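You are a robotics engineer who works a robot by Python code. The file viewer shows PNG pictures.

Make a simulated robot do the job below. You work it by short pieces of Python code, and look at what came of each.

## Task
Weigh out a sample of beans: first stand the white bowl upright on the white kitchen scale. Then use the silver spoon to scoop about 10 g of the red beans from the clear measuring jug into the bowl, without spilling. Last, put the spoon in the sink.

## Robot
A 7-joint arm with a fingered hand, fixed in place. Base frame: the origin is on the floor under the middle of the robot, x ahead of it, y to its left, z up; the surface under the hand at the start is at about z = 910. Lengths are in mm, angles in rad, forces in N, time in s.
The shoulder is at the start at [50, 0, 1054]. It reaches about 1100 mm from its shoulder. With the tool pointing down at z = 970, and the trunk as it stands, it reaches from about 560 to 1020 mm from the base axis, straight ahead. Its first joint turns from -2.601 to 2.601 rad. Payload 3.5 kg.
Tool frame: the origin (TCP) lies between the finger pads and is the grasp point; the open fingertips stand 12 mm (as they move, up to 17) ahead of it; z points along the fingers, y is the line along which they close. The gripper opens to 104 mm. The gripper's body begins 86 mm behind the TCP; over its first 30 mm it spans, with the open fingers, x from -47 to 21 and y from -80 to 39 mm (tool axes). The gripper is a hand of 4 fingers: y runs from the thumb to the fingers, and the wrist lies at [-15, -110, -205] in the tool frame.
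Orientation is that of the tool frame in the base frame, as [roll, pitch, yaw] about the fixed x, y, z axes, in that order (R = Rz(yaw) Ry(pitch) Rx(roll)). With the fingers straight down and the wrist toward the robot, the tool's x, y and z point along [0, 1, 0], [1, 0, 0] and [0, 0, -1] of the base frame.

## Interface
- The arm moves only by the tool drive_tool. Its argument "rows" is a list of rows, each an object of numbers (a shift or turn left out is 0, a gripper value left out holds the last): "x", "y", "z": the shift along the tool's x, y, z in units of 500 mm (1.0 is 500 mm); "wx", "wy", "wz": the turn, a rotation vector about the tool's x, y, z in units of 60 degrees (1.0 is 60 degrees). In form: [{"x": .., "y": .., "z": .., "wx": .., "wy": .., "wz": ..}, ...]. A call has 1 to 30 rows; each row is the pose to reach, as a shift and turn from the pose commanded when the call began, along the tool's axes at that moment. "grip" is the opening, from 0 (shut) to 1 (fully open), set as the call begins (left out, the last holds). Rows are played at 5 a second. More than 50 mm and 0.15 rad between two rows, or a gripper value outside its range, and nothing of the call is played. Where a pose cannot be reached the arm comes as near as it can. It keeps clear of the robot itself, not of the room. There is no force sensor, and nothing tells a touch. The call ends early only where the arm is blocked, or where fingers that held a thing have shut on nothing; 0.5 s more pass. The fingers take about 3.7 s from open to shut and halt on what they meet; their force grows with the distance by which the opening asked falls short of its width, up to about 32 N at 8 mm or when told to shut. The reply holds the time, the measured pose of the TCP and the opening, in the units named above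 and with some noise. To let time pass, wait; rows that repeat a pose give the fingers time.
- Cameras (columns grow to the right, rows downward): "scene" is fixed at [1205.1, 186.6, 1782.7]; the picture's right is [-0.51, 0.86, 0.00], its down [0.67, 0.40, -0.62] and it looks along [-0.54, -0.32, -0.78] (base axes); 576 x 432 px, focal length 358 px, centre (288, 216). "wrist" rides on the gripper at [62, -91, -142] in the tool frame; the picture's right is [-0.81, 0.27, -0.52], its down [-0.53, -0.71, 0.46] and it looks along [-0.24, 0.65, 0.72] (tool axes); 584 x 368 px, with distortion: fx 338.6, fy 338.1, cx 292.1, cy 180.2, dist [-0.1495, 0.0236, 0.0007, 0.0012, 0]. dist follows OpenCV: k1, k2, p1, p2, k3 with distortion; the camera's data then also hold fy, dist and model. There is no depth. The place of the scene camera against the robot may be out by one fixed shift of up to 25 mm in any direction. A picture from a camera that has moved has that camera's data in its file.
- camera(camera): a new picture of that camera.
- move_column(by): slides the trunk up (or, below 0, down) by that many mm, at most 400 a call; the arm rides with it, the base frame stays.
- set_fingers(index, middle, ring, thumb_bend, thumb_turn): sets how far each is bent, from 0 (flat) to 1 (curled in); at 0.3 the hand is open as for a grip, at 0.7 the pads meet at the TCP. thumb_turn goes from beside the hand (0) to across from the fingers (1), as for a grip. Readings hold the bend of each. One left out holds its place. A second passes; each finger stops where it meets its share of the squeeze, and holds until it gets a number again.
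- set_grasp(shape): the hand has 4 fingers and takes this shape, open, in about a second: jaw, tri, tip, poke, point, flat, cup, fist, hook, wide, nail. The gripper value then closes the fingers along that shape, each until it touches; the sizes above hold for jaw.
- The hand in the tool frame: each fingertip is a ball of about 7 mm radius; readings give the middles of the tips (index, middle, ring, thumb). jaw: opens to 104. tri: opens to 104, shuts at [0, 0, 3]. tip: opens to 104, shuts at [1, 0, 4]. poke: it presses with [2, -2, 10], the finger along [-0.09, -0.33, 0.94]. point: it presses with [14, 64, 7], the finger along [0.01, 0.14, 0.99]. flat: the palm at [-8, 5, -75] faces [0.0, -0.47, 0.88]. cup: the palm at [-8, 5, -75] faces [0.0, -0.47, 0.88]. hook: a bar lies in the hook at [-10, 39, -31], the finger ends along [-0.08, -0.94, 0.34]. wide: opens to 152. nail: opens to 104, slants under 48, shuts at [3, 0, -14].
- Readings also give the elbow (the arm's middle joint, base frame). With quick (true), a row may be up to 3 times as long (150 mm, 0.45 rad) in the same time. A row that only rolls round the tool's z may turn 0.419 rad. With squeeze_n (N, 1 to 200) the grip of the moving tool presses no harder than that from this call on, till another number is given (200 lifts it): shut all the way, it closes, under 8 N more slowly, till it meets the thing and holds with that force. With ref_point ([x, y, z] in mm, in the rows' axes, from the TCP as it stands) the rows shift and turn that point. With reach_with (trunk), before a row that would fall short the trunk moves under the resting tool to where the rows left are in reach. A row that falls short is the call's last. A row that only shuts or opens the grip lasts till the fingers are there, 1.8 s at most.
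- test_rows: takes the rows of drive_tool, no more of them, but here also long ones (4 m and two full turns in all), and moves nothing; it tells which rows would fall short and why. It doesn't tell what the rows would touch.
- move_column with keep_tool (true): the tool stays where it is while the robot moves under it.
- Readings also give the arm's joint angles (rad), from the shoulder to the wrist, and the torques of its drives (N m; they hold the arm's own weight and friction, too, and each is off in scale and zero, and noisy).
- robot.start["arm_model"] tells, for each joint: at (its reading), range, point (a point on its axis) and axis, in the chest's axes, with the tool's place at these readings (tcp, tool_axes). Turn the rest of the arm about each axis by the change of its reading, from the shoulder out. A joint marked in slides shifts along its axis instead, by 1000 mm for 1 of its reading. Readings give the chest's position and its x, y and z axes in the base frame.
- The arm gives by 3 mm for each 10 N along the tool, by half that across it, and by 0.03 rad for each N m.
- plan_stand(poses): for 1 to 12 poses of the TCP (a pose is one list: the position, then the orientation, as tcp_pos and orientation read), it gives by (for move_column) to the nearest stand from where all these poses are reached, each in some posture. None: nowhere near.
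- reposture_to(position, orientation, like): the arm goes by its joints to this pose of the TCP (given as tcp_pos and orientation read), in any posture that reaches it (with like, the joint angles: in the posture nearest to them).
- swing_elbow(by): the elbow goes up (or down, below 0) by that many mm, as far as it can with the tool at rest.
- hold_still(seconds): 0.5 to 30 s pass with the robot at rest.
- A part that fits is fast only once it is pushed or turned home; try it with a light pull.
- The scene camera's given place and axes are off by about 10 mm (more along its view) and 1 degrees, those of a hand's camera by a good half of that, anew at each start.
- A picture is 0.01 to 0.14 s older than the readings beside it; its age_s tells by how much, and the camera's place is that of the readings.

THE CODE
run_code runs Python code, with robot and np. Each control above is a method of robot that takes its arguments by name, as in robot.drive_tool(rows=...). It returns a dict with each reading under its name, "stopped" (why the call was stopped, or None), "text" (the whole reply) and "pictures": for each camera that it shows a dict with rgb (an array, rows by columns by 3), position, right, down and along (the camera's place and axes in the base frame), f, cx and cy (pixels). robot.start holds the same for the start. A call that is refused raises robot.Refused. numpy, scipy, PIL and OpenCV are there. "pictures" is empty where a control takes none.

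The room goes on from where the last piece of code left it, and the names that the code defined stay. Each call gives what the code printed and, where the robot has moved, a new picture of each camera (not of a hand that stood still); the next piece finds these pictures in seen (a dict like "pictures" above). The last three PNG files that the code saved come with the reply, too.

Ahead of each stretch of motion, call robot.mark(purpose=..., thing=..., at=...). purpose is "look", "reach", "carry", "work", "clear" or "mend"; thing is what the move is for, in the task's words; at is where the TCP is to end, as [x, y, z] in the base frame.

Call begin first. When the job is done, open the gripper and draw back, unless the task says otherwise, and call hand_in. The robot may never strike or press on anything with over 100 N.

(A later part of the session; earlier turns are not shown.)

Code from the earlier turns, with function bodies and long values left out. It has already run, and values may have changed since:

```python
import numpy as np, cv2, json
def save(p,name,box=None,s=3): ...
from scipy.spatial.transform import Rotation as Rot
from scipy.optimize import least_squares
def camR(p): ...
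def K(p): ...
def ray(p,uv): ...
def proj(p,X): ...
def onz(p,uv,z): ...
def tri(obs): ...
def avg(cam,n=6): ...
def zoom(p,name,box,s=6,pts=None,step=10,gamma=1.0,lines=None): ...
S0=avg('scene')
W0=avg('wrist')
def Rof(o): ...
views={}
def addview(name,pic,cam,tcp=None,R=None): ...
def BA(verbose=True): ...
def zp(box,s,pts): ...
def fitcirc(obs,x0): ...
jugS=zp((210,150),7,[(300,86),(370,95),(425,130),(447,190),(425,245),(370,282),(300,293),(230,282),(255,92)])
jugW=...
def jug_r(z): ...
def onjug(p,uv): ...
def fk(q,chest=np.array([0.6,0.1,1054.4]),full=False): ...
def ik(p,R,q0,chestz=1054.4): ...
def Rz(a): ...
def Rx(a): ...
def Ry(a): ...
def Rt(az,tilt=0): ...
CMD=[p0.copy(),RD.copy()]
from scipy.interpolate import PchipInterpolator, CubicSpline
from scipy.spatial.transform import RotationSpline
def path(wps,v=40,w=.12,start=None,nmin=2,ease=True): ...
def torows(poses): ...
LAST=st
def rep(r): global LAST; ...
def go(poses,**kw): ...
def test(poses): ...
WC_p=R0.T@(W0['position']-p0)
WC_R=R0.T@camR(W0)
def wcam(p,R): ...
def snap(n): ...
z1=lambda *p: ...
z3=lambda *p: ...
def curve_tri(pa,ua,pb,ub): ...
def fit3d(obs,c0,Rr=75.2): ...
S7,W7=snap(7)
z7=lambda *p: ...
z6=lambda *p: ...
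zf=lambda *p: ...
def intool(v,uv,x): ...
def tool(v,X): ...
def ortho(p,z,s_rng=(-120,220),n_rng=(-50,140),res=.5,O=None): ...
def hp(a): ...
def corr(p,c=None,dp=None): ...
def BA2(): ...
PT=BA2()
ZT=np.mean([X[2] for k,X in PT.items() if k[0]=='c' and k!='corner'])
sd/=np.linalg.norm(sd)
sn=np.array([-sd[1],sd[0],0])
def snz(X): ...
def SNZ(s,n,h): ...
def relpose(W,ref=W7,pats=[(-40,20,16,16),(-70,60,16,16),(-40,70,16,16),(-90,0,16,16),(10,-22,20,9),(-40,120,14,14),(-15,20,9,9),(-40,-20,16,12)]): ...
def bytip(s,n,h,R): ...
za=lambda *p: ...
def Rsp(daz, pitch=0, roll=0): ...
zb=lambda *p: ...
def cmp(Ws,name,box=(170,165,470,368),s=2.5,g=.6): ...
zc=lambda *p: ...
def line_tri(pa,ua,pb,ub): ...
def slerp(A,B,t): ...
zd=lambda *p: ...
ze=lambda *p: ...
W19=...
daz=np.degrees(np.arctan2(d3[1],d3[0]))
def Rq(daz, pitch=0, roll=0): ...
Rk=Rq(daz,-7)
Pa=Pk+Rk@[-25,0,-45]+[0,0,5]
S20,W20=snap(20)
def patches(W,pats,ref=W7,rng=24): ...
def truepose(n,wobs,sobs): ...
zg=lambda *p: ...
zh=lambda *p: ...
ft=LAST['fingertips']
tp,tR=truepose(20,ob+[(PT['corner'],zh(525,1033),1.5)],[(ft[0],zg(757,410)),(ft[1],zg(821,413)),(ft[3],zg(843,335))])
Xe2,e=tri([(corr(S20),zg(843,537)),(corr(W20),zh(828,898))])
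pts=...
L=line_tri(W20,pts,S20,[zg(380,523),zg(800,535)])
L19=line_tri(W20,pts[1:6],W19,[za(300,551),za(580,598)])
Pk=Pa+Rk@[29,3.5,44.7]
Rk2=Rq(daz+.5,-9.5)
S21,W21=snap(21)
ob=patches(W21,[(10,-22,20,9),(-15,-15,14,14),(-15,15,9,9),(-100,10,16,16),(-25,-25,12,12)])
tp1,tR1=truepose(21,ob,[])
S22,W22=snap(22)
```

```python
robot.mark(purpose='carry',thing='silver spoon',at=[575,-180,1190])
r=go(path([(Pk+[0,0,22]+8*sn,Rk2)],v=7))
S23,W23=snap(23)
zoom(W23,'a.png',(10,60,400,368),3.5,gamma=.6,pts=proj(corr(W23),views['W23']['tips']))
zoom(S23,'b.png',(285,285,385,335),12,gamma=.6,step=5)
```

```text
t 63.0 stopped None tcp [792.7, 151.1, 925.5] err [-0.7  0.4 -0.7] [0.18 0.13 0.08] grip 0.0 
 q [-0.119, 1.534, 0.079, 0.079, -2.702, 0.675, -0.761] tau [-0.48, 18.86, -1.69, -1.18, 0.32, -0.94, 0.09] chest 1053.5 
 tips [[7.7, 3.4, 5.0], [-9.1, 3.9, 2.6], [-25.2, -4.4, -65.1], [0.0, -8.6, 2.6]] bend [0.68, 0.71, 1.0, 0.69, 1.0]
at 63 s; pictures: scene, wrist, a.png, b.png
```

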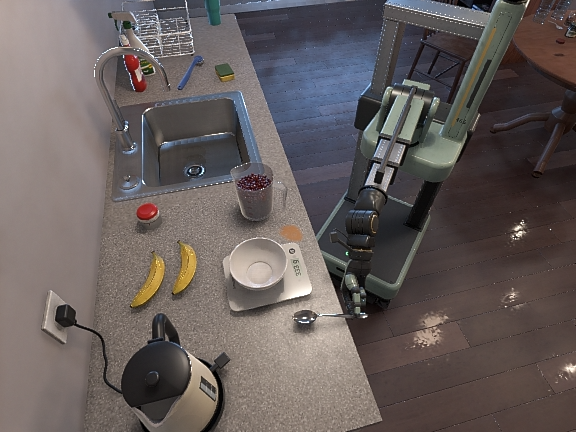

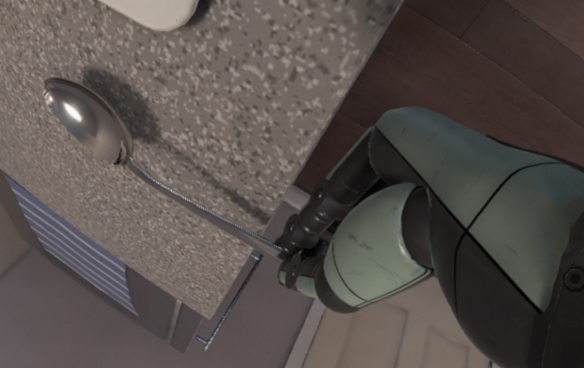

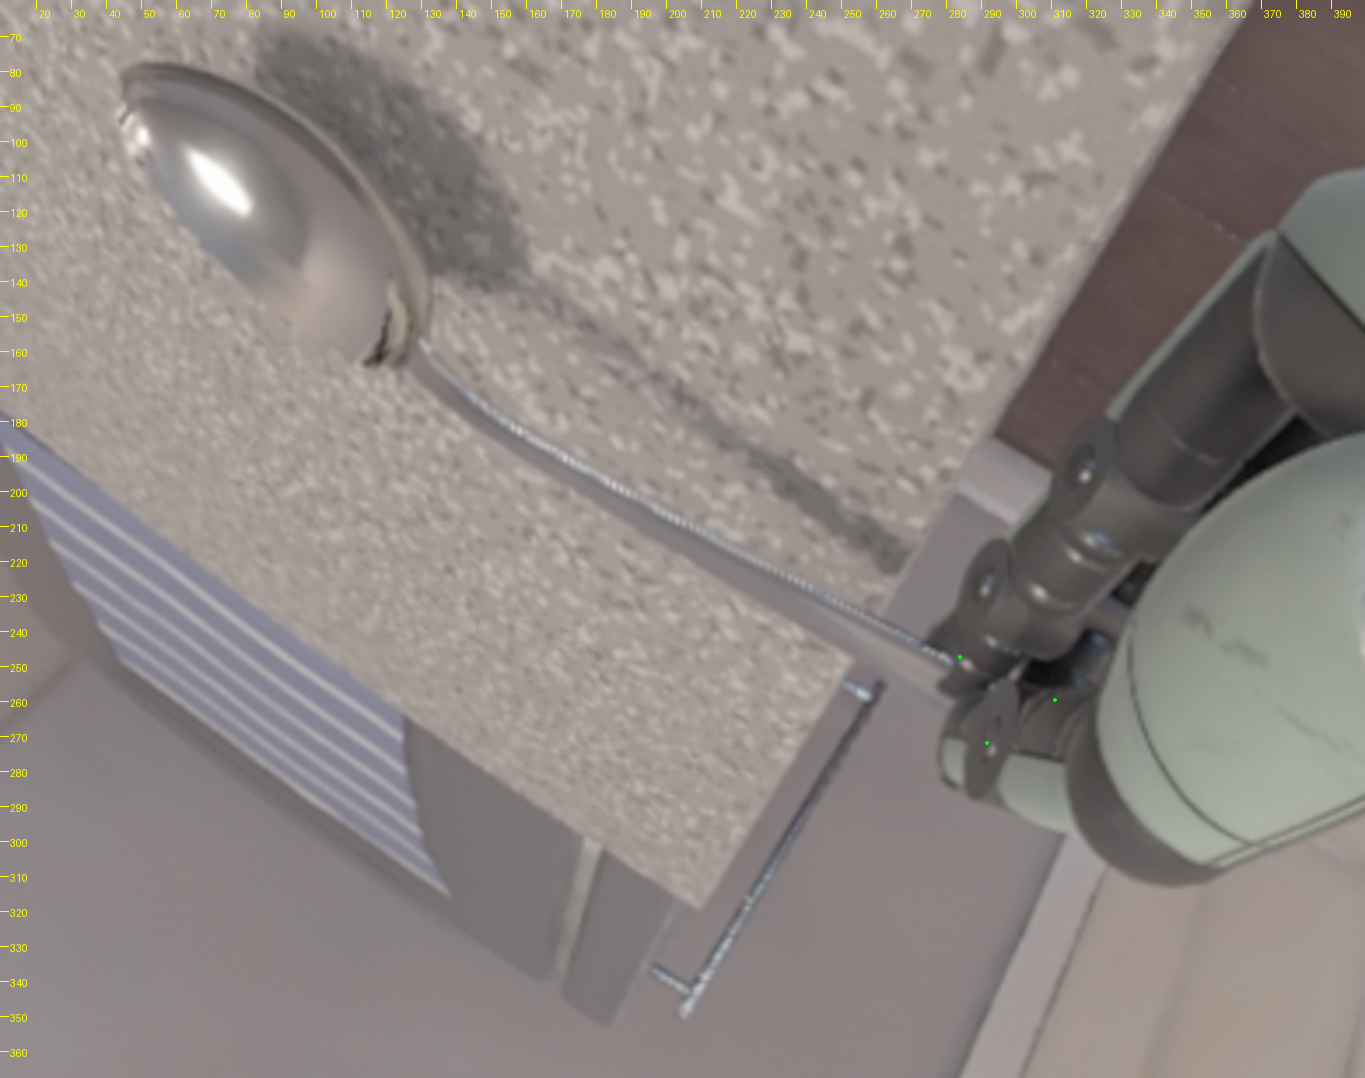

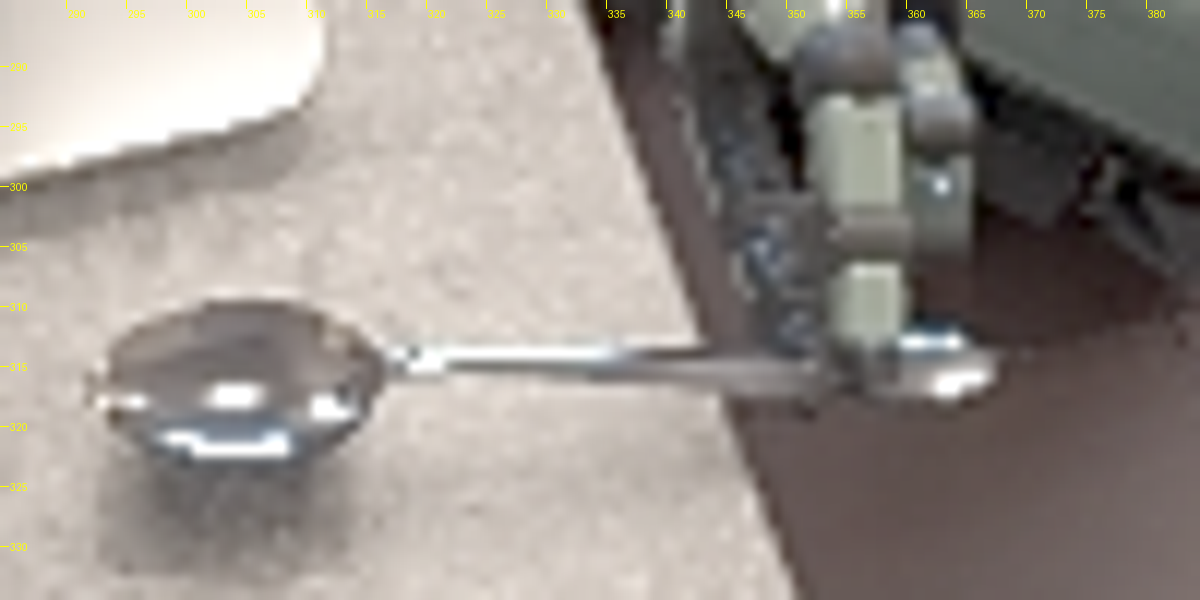

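```python
ob=patches(W23,[(10,-22,20,9),(-15,-15,14,14),(-15,15,9,9),(-25,-25,12,12),(-110,-15,12,12)])
tp3,tR3=truepose(23,ob,[]);print('true-cmd',tp3-CMD[0],'cam offset in tool',(tp3-views['W23']['tcp'])@tR3)
aa=np.array([0,1,3.6,8,14.6,20.5,30,37,43,51,56,59.5]);ww=np.array([0,4,8,12,15.5,17.7,19.8,20.2,19,15.3,10.5,3.5])
t_=np.linspace(0,11,90);aa2=PchipInterpolator(range(12),aa)(t_);ww2=PchipInterpolator(range(12),ww)(t_)
RIM=np.r_[np.c_[-aa2,ww2,0*aa2][::-1],np.c_[-aa2,-ww2,0*aa2][1:]]
B=np.array([[1,0,0],[0,0,-1],[0,1,0.]])   # spoon axes -> tool axes
def sp_R(x): return B@Rz(x[3])@Ry(x[4])@Rx(x[5])
def fitspoon(obs,tp,tR,x0,sig=[10,10,10,5,5,10]):
    def res(x):
        C=tp+(x[:3]+RIM@sp_R(x).T)@tR.T;out=[(x-x0)/sig]
        for p,u,s in obs:
            q=proj(corr(p),C);D=np.linalg.norm(u[:,None]-q[None],axis=2);i=D.argmin(1).clip(0,len(q)-2)
            t=q[i+1]-q[i];t/=np.linalg.norm(t,axis=1)[:,None];e=u-q[i];out.append((t[:,0]*e[:,1]-t[:,1]*e[:,0])/s)
        return np.concatenate(out)
    o=least_squares(res,x0,diff_step=1e-4);return o.x,o.fun.round(1)
w23=zp((10,60),3.5,[(123,78),(160,62),(230,76),(310,122),(380,195),(425,270),(430,310),(375,366),(320,352),(260,310),(200,255),(150,190),(120,125)])
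s23=zp((285,285),12,[(92,392),(125,340),(180,310),(240,298),(310,308),(365,338),(370,400),(320,440),(240,462),(160,450),(115,425)])-[.9,.45]
SP,e=fitspoon([(W23,w23,1),(S23,s23,.4)],tp3,tR3,np.array([160,15,8,2,10,12.]));print(SP,e)
C=tp3+(SP[:3]+RIM@sp_R(SP).T)@tR3.T
zoom(W23,'a.png',(20,60,170,190),6,gamma=.6,pts=proj(corr(W23),C[::3]))
```

```text
(10, -22) 0.99 0.1 3.6; (-15, -15) 1.0 -0.3 3.7; (-15, 15) 1.0 -0.3 4.2; (-25, -25) 0.99 -0.4 3.7; (-110, -15) 0.28 4.8 2.4; 
offset [-1.695  3.162 -1.404] [0.054 0.226 0.12 ] res [-0.   0.1 -0.2 -0.3  0.1  0.   0.2  0.2]
true-cmd [-0.748  0.151 -0.9  ] cam offset in tool [-3.753  0.81   0.312]
[159.483  11.512   9.486   5.524   7.633  10.581] [-0.1 -0.3  0.1  0.7 -0.5 -0.1  0.4  0.7  0.2  0.8  0.9 -1.1 -0.6 -0.7 -0.2  0.7  0.   0.2  0.5 -0.8 -0.5 -0.5  0.5  1.8  0.9  1.9  2.8  0.6  0.
  0.1]
at 63 s; pictures: a.png
```

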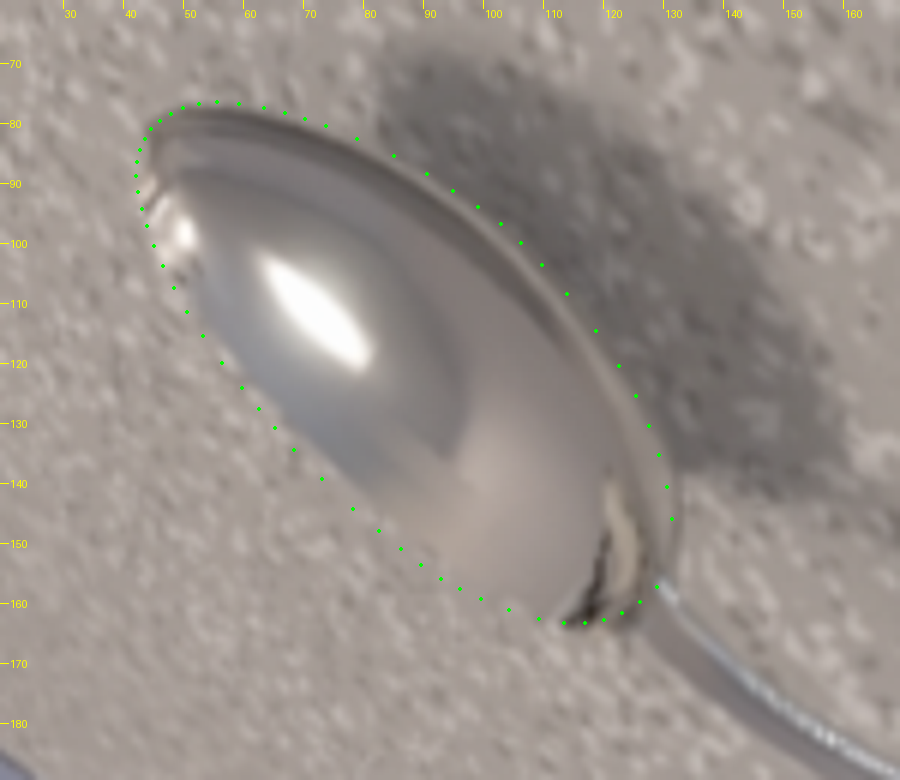

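```python
jf,_=fitcirc([(S0,jugS),(W0,jugW)],[630,-280,1050,58]);print('jug',jf);JUG=jf[:2]
SP=np.array([159.5,11.5,9.3,4,8,11.])
def spoon(tip,daz,pitch,roll=0):
    R=Rz(daz)@Ry(pitch)@Rx(roll)@sp_R(SP).T
    return (np.array(tip,float)-R@SP[:3],R)
def ev(a): return np.array([np.cos(np.radians(a)),np.sin(np.radians(a)),0])
DJ=-64
def inj(u,z,pt,l=0,roll=0): return spoon(np.r_[JUG,z]+u*ev(DJ)+l*ev(DJ+90),DJ,pt,roll)
q=LAST['joint angles']
for a in[(-18,1068,58),(-10,1012,58),(25,988,46),(44,995,35),(40,1070,0)]:
    p,R=inj(*a);q,e=ik(p,R,q);print(a,p.round(),q,e)
P1=inj(-18,1070,58)
pp=path([(CMD[0]+[0,0,55]+10*sn,slerp(Rk2,P1[1],.04)),(np.array([735,10,1095.]),slerp(Rk2,P1[1],.25)),(np.array([640,-125,1185.]),slerp(Rk2,P1[1],.62)),P1],v=28,w=.09)
print(np.array([a+b@SP[:3] for a,b in pp]).round());test(pp)
```

```text
jug [ 624.154 -263.541 1052.58    59.39 ]
(-18, 1068, 58) [ 575. -163. 1198.] [ 0.683  2.027  0.09   0.09  -1.976  1.997 -0.199] 0.0
(-10, 1012, 58) [ 578. -170. 1142.] [ 0.689  1.933  0.083  0.083 -2.012  1.963 -0.296] 0.0
(25, 988, 46) [ 583. -179. 1095.] [ 0.677  1.892  0.071  0.071 -2.174  1.863 -0.517] 0.0
(44, 995, 35) [ 583. -180. 1078.] [ 0.655  1.894  0.059  0.059 -2.295  1.762 -0.658] 0.0
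(40, 1070, 0) [ 571. -156. 1059.] [ 0.522  1.929  0.009  0.009 -2.633  1.365 -0.95 ] 0.0
[[ 889.   22.  948.]
 [ 893.   19.  967.]
 [ 894.   14.  989.]
 [ 892.    5. 1006.]
 [ 885.  -12. 1021.]
 [ 875.  -32. 1033.]
 [ 863.  -56. 1044.]
 [ 849.  -80. 1053.]
 [ 835. -104. 1062.]
 [ 822. -124. 1070.]
 [ 809. -145. 1079.]
 [ 793. -166. 1088.]
 [ 777. -187. 1096.]
 [ 760. -207. 1101.]
 [ 742. -223. 1104.]
 [ 723. -236. 1103.]
 [ 703. -243. 1098.]
 [ 683. -248. 1092.]
 [ 661. -251. 1085.]
 [ 639. -250. 1078.]
 [ 622. -248. 1072.]
 [ 616. -247. 1070.]]
every row is in reach
fingertips at the last pose, as now bent (base frame): [[579.0, -163.0, 1190.0], [573.0, -154.0, 1204.0], [517.0, -186.0, 1232.0], [581.0, -166.0, 1204.0]]
at 63 s; pictures: scene, wrist
```

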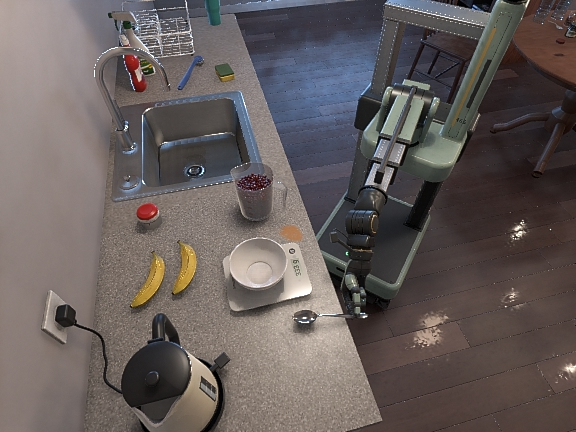

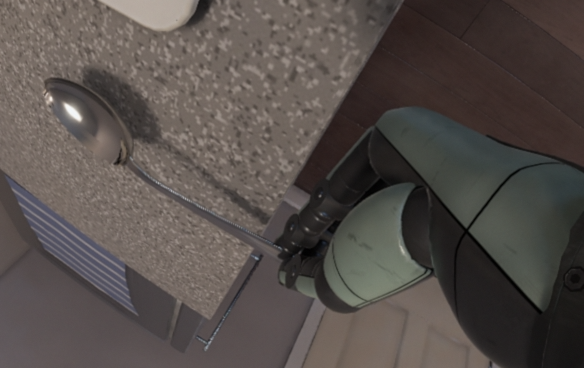

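```python
DJ=-68
P1=inj(-14,1070,55)
robot.mark(purpose='carry',thing='silver spoon',at=P1[0].round().tolist())
pp=path([(CMD[0]+[0,0,55]+10*sn,slerp(Rk2,P1[1],.04)),(np.array([738,10,1095.]),slerp(Rk2,P1[1],.25)),(np.array([648,-125,1178.]),slerp(Rk2,P1[1],.62)),P1],v=28,w=.09)
r=go(pp)
S24,W24=snap(24)
th=np.linspace(0,2*np.pi,40)
def over(n,boxW=(0,0,330,300),boxS=(200,110,320,230),sW=4,sS=8,dots=True,g=.7):
    v=views['W%d'%n];W=v['pic'];S=views['S%d'%n]['pic']
    if 'dp' not in W: W['dp']=np.r_[(np.array(LAST['tcp_pos'])+CMD[0])/2-v['tcp'],0,0,0]
    tp=v['tcp']+W['dp'][:3];C=tp+(SP[:3]+RIM[::5]@sp_R(SP).T)@v['R'].T
    J=np.c_[JUG+59.4*np.c_[np.cos(th),np.sin(th)],1052.6+0*th]
    X=np.r_[C,J];Xw=X[((X-W['position'])@W['along'])>60]
    zoom(W,'a.png',boxW,sW,gamma=g,pts=proj(corr(W),Xw) if dots else None,step=20)
    zoom(S,'b.png',boxS,sS,gamma=.8,pts=proj(corr(S),X) if dots else None)
over(24)
```

```text
t 68.5 stopped None tcp [580.9, -157.4, 1195.2] err [-0.1 -0.1  0.6] [-0.2   0.1  -0.03] grip 0.0 
 q [0.66, 2.047, 0.084, 0.084, -2.04, 1.92, -0.192] tau [-0.85, 17.49, 20.61, 8.48, 0.84, -0.22, 0.18] chest 1053.8 
 tips [[9.4, 3.1, 5.4], [-10.9, 3.7, 2.8], [-25.2, -4.4, -65.1], [0.1, -7.3, 2.2]] bend [0.69, 0.71, 1.0, 0.69, 1.0]
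at 68 s; pictures: scene, wrist, a.png, b.png
```

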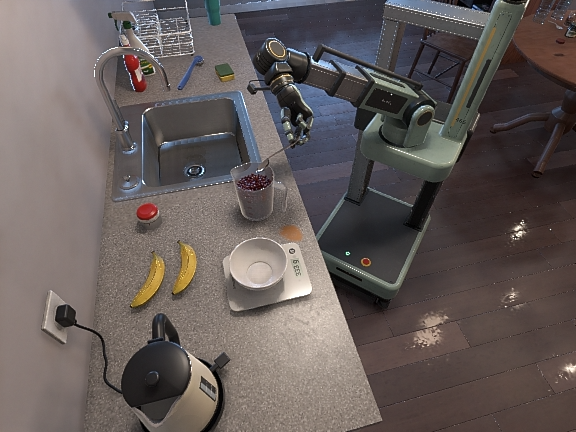

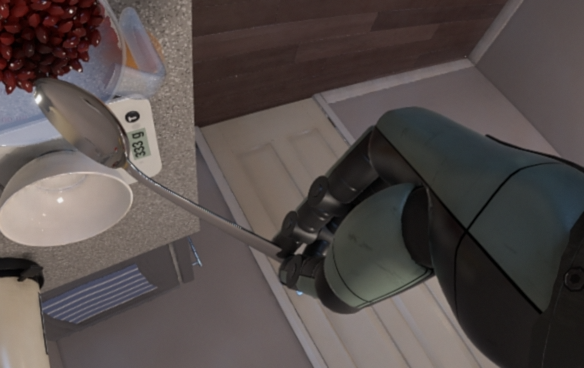

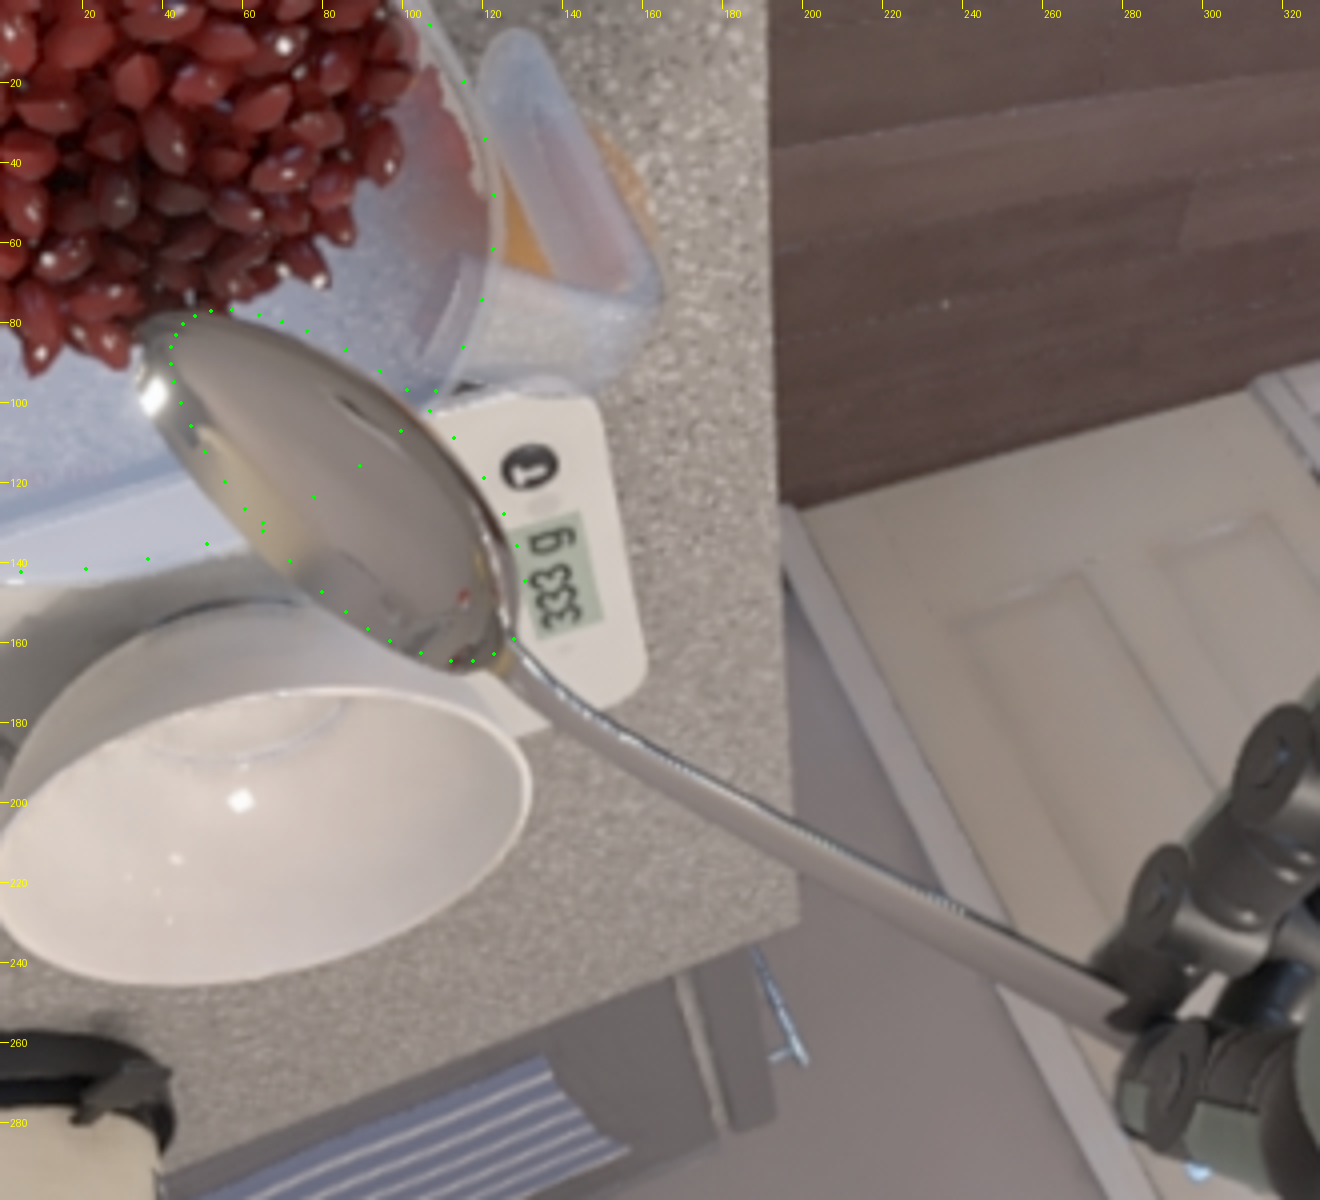

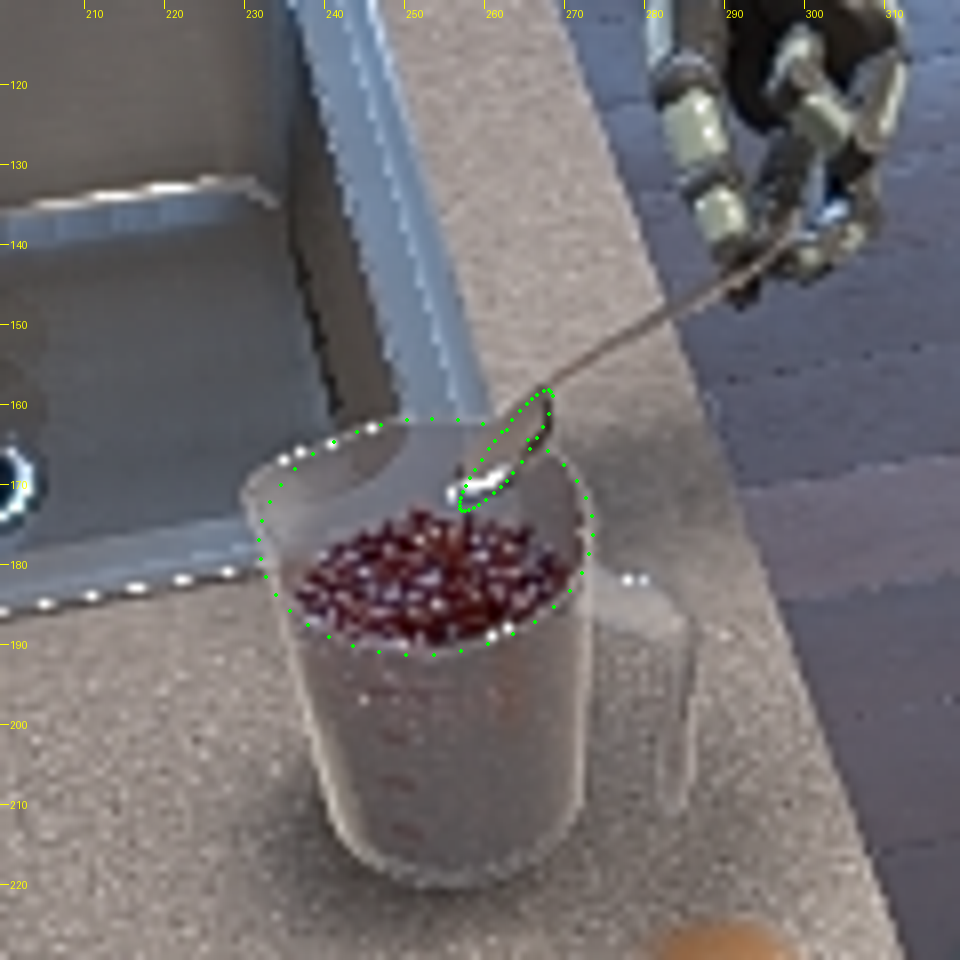

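```python
SP=np.array([159.8,9.5,8.5,3.5,7.3,11.])
wp=[inj(-14,1035,55),inj(-8,1010,55),inj(6,993,52),inj(24,988,45),inj(40,992,37.5)]
robot.mark(purpose='work',thing='red beans',at=wp[-1][0].round().tolist())
pp=path(wp,v=8,w=.035);print(len(pp))
r=go(pp)
S25,W25=snap(25);over(25)
```

```text
20
t 72.9 stopped None tcp [589.0, -175.7, 1081.8] err [0.7 1.4 1.1] [0.13 0.06 0.18] grip 0.0 
 q [0.644, 1.895, 0.059, 0.059, -2.271, 1.738, -0.565] tau [-0.02, 16.18, 13.91, 5.68, 0.76, -0.46, 0.18] chest 1053.8 
 tips [[7.2, 3.7, 5.5], [-9.7, 3.1, 4.1], [-25.2, -4.4, -65.1], [-0.4, -6.9, 2.2]] bend [0.68, 0.71, 1.0, 0.69, 1.0]
at 77 s; pictures: scene, wrist, a.png, b.png
```

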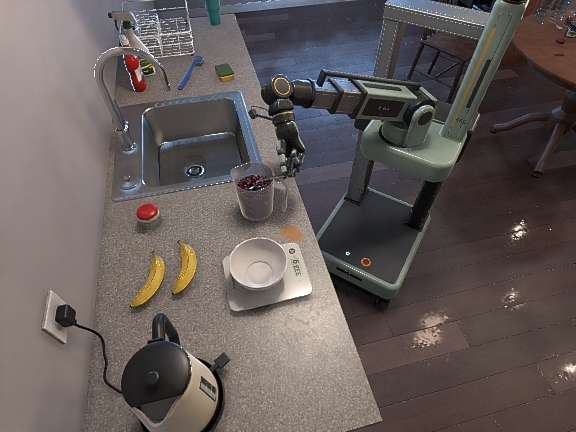

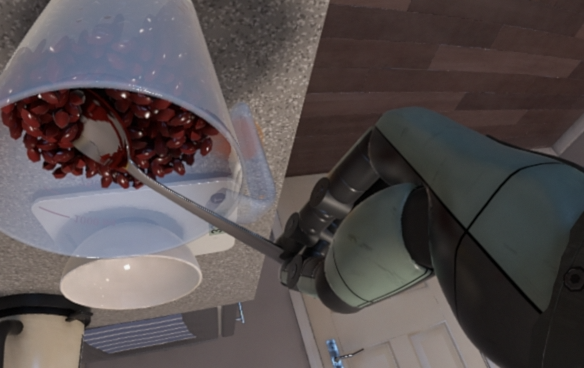

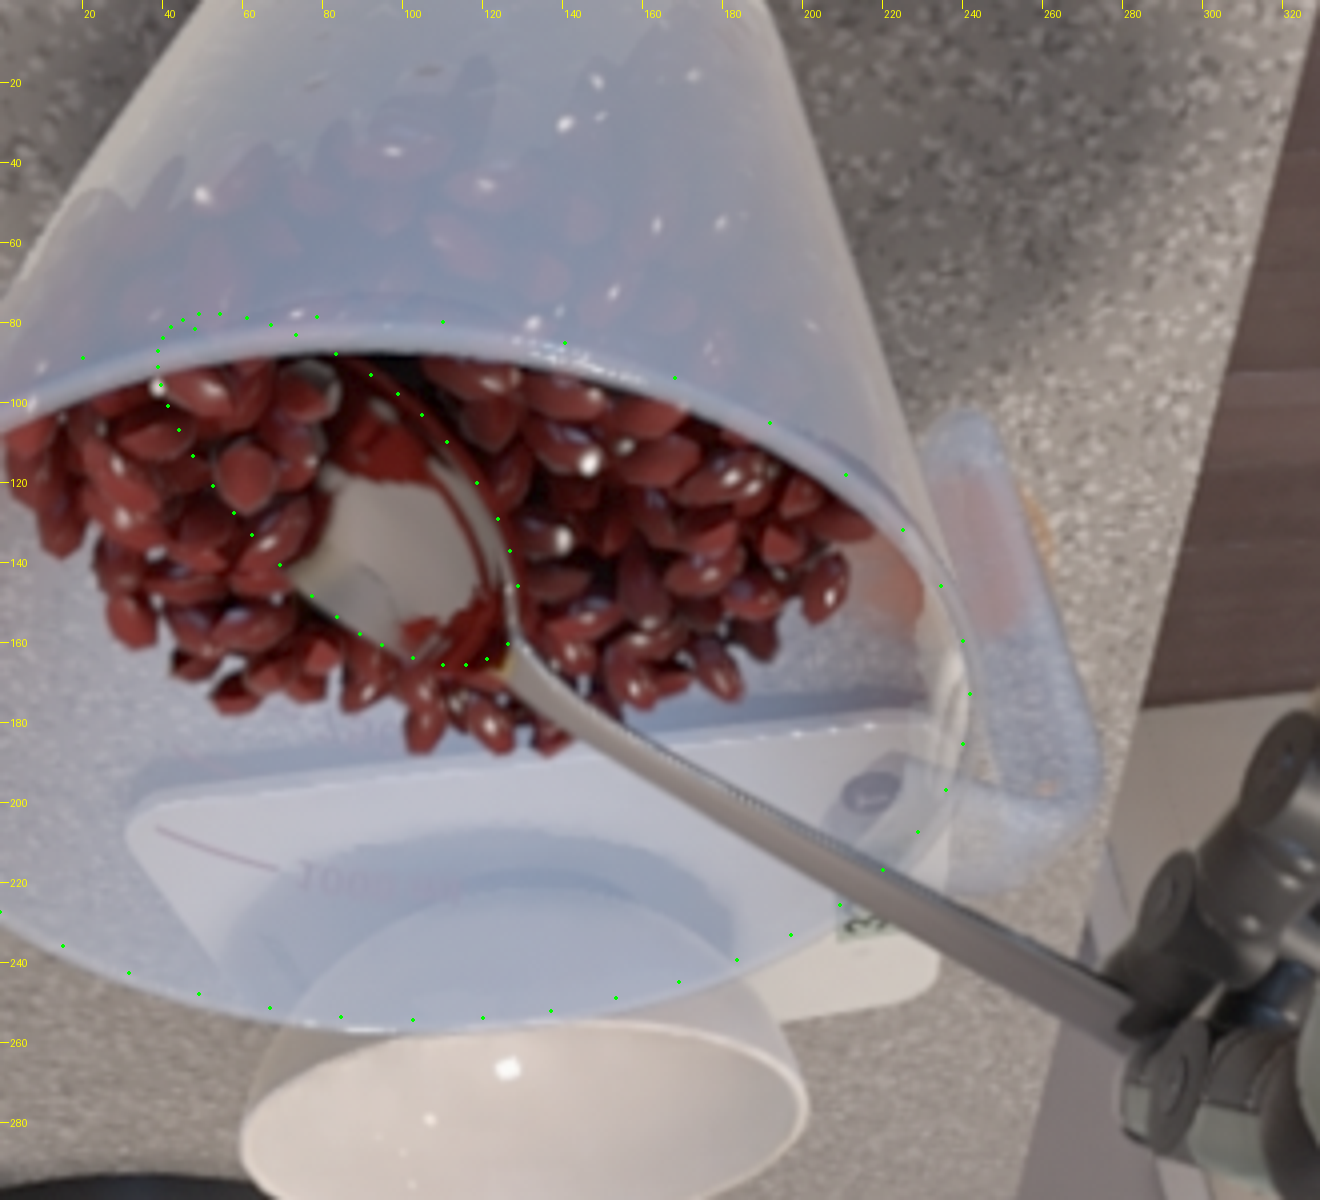

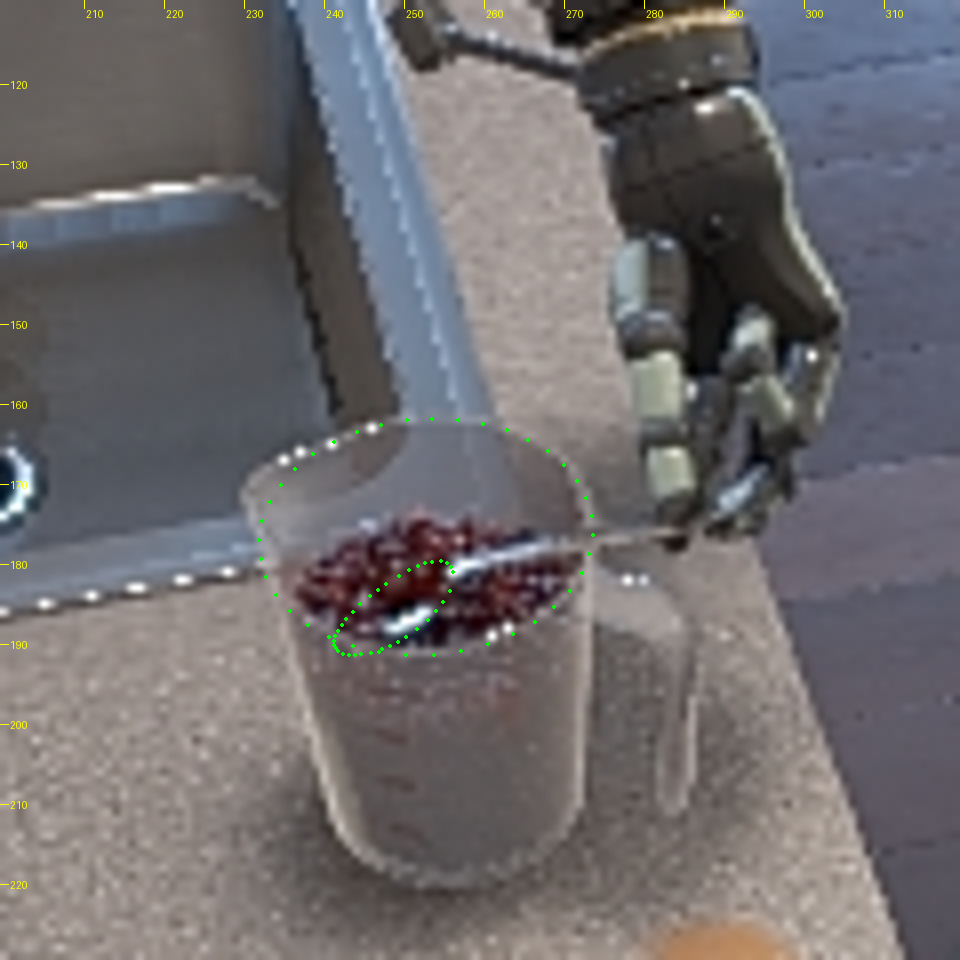

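```python
def snap(n,k=1):
    S=avg('scene',k);W=avg('wrist',k)
    Rm=camR(W)@WC_R.T;pm=W['position']-Rm@WC_p
    addview('S%d'%n,S,'scene',pm,Rm);addview('W%d'%n,W,'wrist',pm,Rm)
    views['W%d'%n]['tips']=views['S%d'%n]['tips']=pm+np.array(LAST['fingertips'])@Rm.T
    return S,W
wp=[inj(44,996,34.5),inj(45,1005,29.5),inj(45,1015,24.5),inj(44,1030,18),inj(43,1048,11),inj(41,1068,4),inj(34,1088,0)]
robot.mark(purpose='work',thing='red beans',at=wp[-1][0].round().tolist())
pp=path(wp,v=7,w=.04);print(len(pp))
r=go(pp)
S26,W26=snap(26);over(26,dots=False)
```

```text
19
t 82.4 stopped None tcp [574.8, -147.2, 1077.0] err [-1.4 -0.1 -0. ] [-0.05 -0.28  0.09] grip 0.0 
 q [0.478, 1.976, 0.01, 0.01, -2.688, 1.367, -0.834] tau [-0.06, 13.36, 17.28, 6.04, 0.43, -0.93, 0.18] chest 1053.8 
 tips [[6.9, 3.9, 5.3], [-10.0, 4.3, 3.7], [-25.2, -4.4, -65.1], [-1.5, -6.6, 2.8]] bend [0.69, 0.71, 1.0, 0.7, 1.0]
at 84 s; pictures: scene, wrist, a.png, b.png
```

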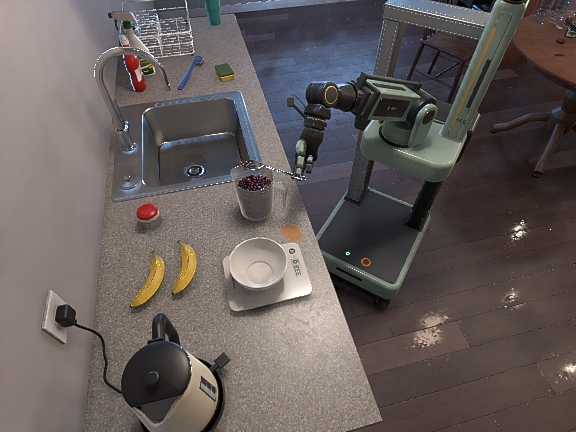

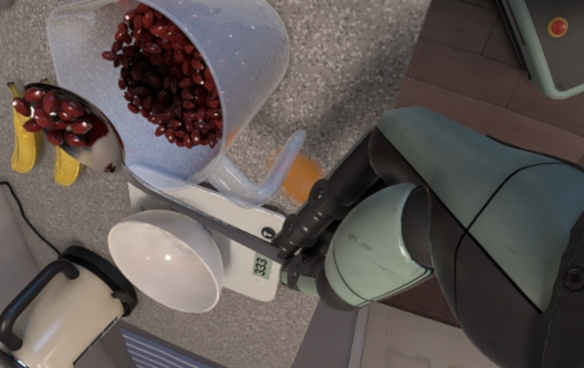

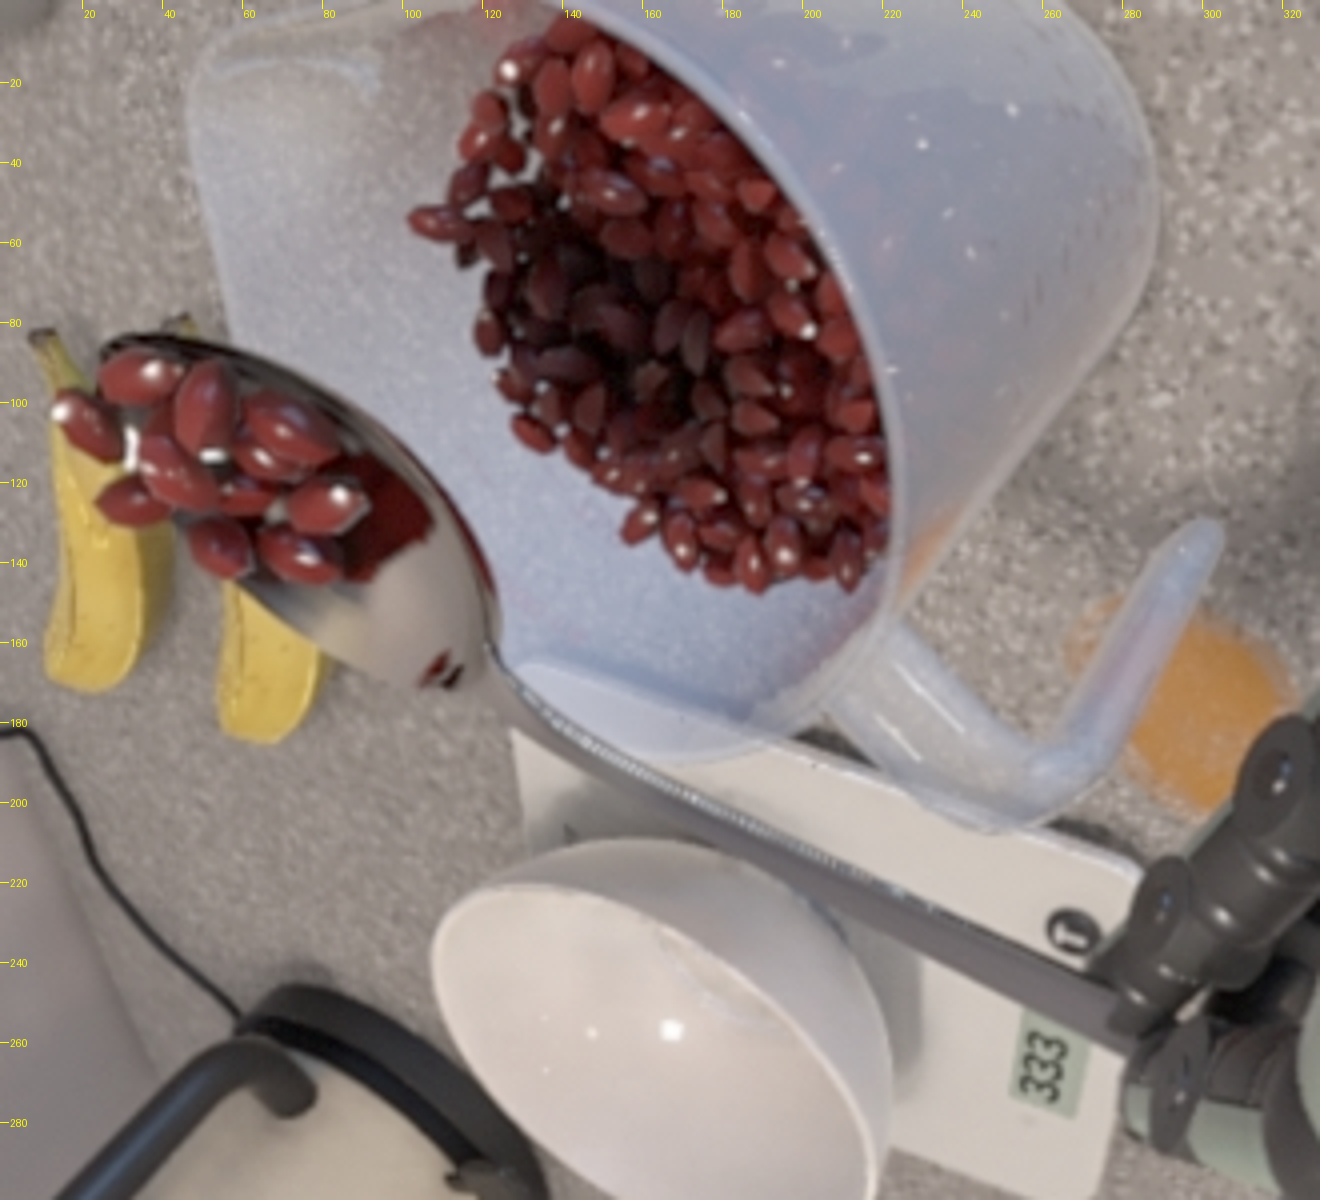

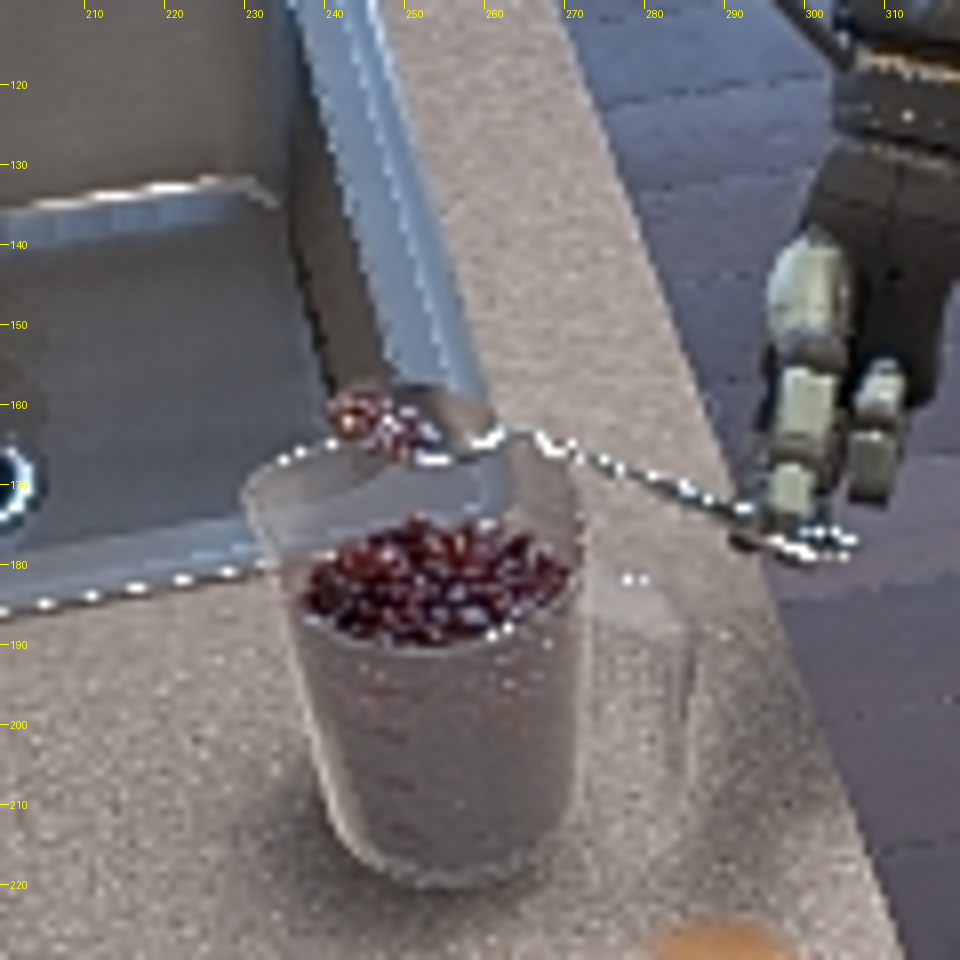

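```python
def refit(n,w,s,x0=None):
    v=views['W%d'%n];tp=v['tcp']+v['pic']['dp'][:3]
    x0=SP if x0 is None else x0
    def res(x):
        C=tp+(x[:3]+RIM@sp_R(x).T)@v['R'].T
        out=[[(np.linalg.norm(x[:3]-[0,-2,4])-160.2)/1.5,(x[3]-np.degrees((x[2]-4)/160)-2)/1.5,(x[4]-np.degrees((x[1]+2)/160)-3)/1.5,(x[5]-11)/6]]
        for p,u,sg in[(v['pic'],w,1),(views['S%d'%n]['pic'],s,.7)]:
            if len(u)==0: continue
            q=proj(corr(p),C);D=np.linalg.norm(u[:,None]-q[None],axis=2);i=D.argmin(1).clip(0,len(q)-2)
            t=q[i+1]-q[i];t/=np.linalg.norm(t,axis=1)[:,None];e=u-q[i];out.append((t[:,0]*e[:,1]-t[:,1]*e[:,0])/sg)
        return np.concatenate(out)
    o=least_squares(res,x0,diff_step=1e-4);print(o.x,o.fun.round(1));return o.x
w=zp((0,0),4,[(100,355),(150,333),(240,345),(330,385),(420,465),(480,555),(500,625),(440,690),(380,686),(320,650),(250,590)])
s=zp((200,110),8,[(420,384),(470,392),(495,412),(480,452),(430,466)])
SP=refit(26,w,s)
bs=zp((210,170),6,[(290,402),(200,425),(135,485),(117,560),(140,635),(210,690),(290,710),(380,688),(445,625),(464,550),(440,475),(380,422)])
X=onz(corr(S7),bs,994);o=least_squares(lambda x:np.linalg.norm(X[:,:2]-x[:2],axis=1)-x[2],[826,-111,75]);print(o.x);BW=o.x[:2]
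DB=-62
def inb(u,z,pt,l=0,roll=0): return spoon(np.r_[BW,z]+u*ev(DB)+l*ev(DB+90),DB,pt,roll)
q=LAST['joint angles']
def pitchnow(): return -np.degrees(np.arcsin((CMD[1]@sp_R(SP))[2,0]))
print('pitch now',pitchnow(),'tip',CMD[0]+CMD[1]@SP[:3])
for a in[(20,1075,-4),(20,1025,-2),(20,990,15),(18,970,28),(12,962,45),(5,962,60)]:
    p,R=inb(*a);q,e=ik(p,R,q);th_=np.radians(a[2]);print(a,p.round(),q,e,'rimclr',round((a[0]+72)*np.sin(th_)-(995-a[1])*np.cos(th_),1),'cam',(p+R@[69,-90,-146]).round(),'pip',(p+R@[5,42,-28]).round())
```

```text
[158.43   -1.861   0.693   2.653   4.204   9.713] [-1.2  1.2  0.8 -0.2 -0.3  1.7 -0.1 -1.1 -0.1  0.4  0.3  0.2 -1.3  0.5  1.3 -0.3 -0.4  0.1  1.5  0.7]
[ 822.423 -116.6     75.119]
pitch now -3.2000388723296815 tip [ 630.601 -294.077 1100.303]
(20, 1075, -4) [ 762.    6. 1050.] [ 0.081  1.817  0.074  0.074 -2.847  1.099 -0.631] 0.0 rimclr 73.4 cam [ 669.  -97. 1171.] pip [ 736.  -19. 1014.]
(20, 1025, -2) [ 762.    6. 1005.] [ 0.087  1.739  0.071  0.071 -2.806  1.043 -0.653] 0.0 rimclr 26.8 cam [ 670. -100. 1125.] pip [735. -17. 969.]
(20, 990, 15) [ 762.    6. 1017.] [ 0.153  1.76   0.084  0.084 -2.584  1.224 -0.583] 0.0 rimclr 19.0 cam [ 686. -130. 1117.] pip [730.  -8. 980.]
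(18, 970, 28) [ 766.   -2. 1031.] [ 0.208  1.768  0.098  0.098 -2.419  1.355 -0.507] 0.0 rimclr 20.2 cam [ 699. -155. 1110.] pip [730.  -8. 996.]
(12, 962, 45) [ 775.  -18. 1063.] [ 0.279  1.779  0.118  0.118 -2.207  1.515 -0.369] 0.0 rimclr 36.1 cam [ 717. -188. 1108.] pip [ 734.  -16. 1033.]
(5, 962, 60) [ 786.  -38. 1091.] [ 0.337  1.774  0.137  0.137 -2.016  1.624 -0.223] 0.0 rimclr 50.2 cam [ 731. -215. 1102.] pip [ 742.  -30. 1067.]
at 84 s; pictures: none, as the robot has not moved
```

```python
DB=-58
def smooth(wps,n,ramp=4,v=20,w=.08):
    wps=[tuple(CMD)]+list(wps)
    P=np.array([a for a,_ in wps],float);Rs=Rot.from_matrix([b for _,b in wps])
    d=[max(np.linalg.norm(P[i+1]-P[i])/v,(Rs[i+1]*Rs[i].inv()).magnitude()/w,1e-3) for i in range(len(P)-1)]
    s=np.r_[0,np.cumsum(d)];k=np.arange(n)+.5;vel=np.minimum(1,np.minimum(k,n-k)/ramp)
    t=np.cumsum(vel);t=t/t[-1]*s[-1]
    return list(zip(PchipInterpolator(s,P)(t),RotationSpline(s,Rs)(t).as_matrix()))
def carry_wps():
    t0=CMD[0]+CMD[1]@SP[:3];t1=np.r_[BW,0]+20*ev(DB)
    a=t0+(t1-t0)*.35;a[2]=t0[2];b=t0+(t1-t0)*.8;b[2]=1055
    return [spoon(a,DJ+.35*(DB-DJ),-3),spoon(b,DJ+.8*(DB-DJ),-3),inb(20,1022,-1)]
def pour_wps(): return [inb(20,990,15),inb(18,970,28),inb(12,964,45),inb(2,966,62)]
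robot.mark(purpose='carry',thing='red beans',at=inb(20,990,15)[0].round().tolist())
r=go(smooth(carry_wps()+[inb(20,990,15)],20))
robot.mark(purpose='work',thing='red beans',at=pour_wps()[-1][0].round().tolist())
Wc=r['pictures'].get('wrist');print(r['pictures'].keys())
r=go(smooth(pour_wps()[1:],12,2))
S27,W27=snap(27);over(27,boxS=(200,170,340,320),sS=7,dots=False)
if Wc: zoom(Wc,'c.png',(0,0,330,300),3,gamma=.7,step=20)
```

```text
t 88.0 stopped None tcp [755.0, 1.8, 1016.0] err [ 1.1  0.7 -0.9] [-0.08 -0.05 -0.17] grip 0.0 
 q [0.178, 1.761, 0.086, 0.086, -2.541, 1.276, -0.663] tau [0.05, 18.53, 8.46, 2.12, 0.69, -0.45, 0.22] chest 1053.8 
 tips [[9.9, 4.1, 4.9], [-8.9, 3.9, 3.9], [-25.2, -4.4, -65.1], [0.3, -8.0, 1.3]] bend [0.68, 0.71, 1.0, 0.69, 1.0]
dict_keys([])
t 91.2 stopped None tcp [783.5, -43.8, 1097.7] err [ 2.4 -1.3 -0.8] [-0.17  0.05  0.25] grip 0.0 
 q [0.351, 1.775, 0.147, 0.147, -1.979, 1.709, -0.229] tau [0.04, 21.9, 8.99, 2.92, 1.05, -0.1, 0.2] chest 1053.8 
 tips [[10.7, 2.9, 4.4], [-8.2, 4.0, 3.0], [-25.2, -4.4, -65.1], [1.1, -7.9, 3.3]] bend [0.69, 0.71, 1.0, 0.69, 1.0]
at 91 s; pictures: scene, wrist, a.png, b.png
```

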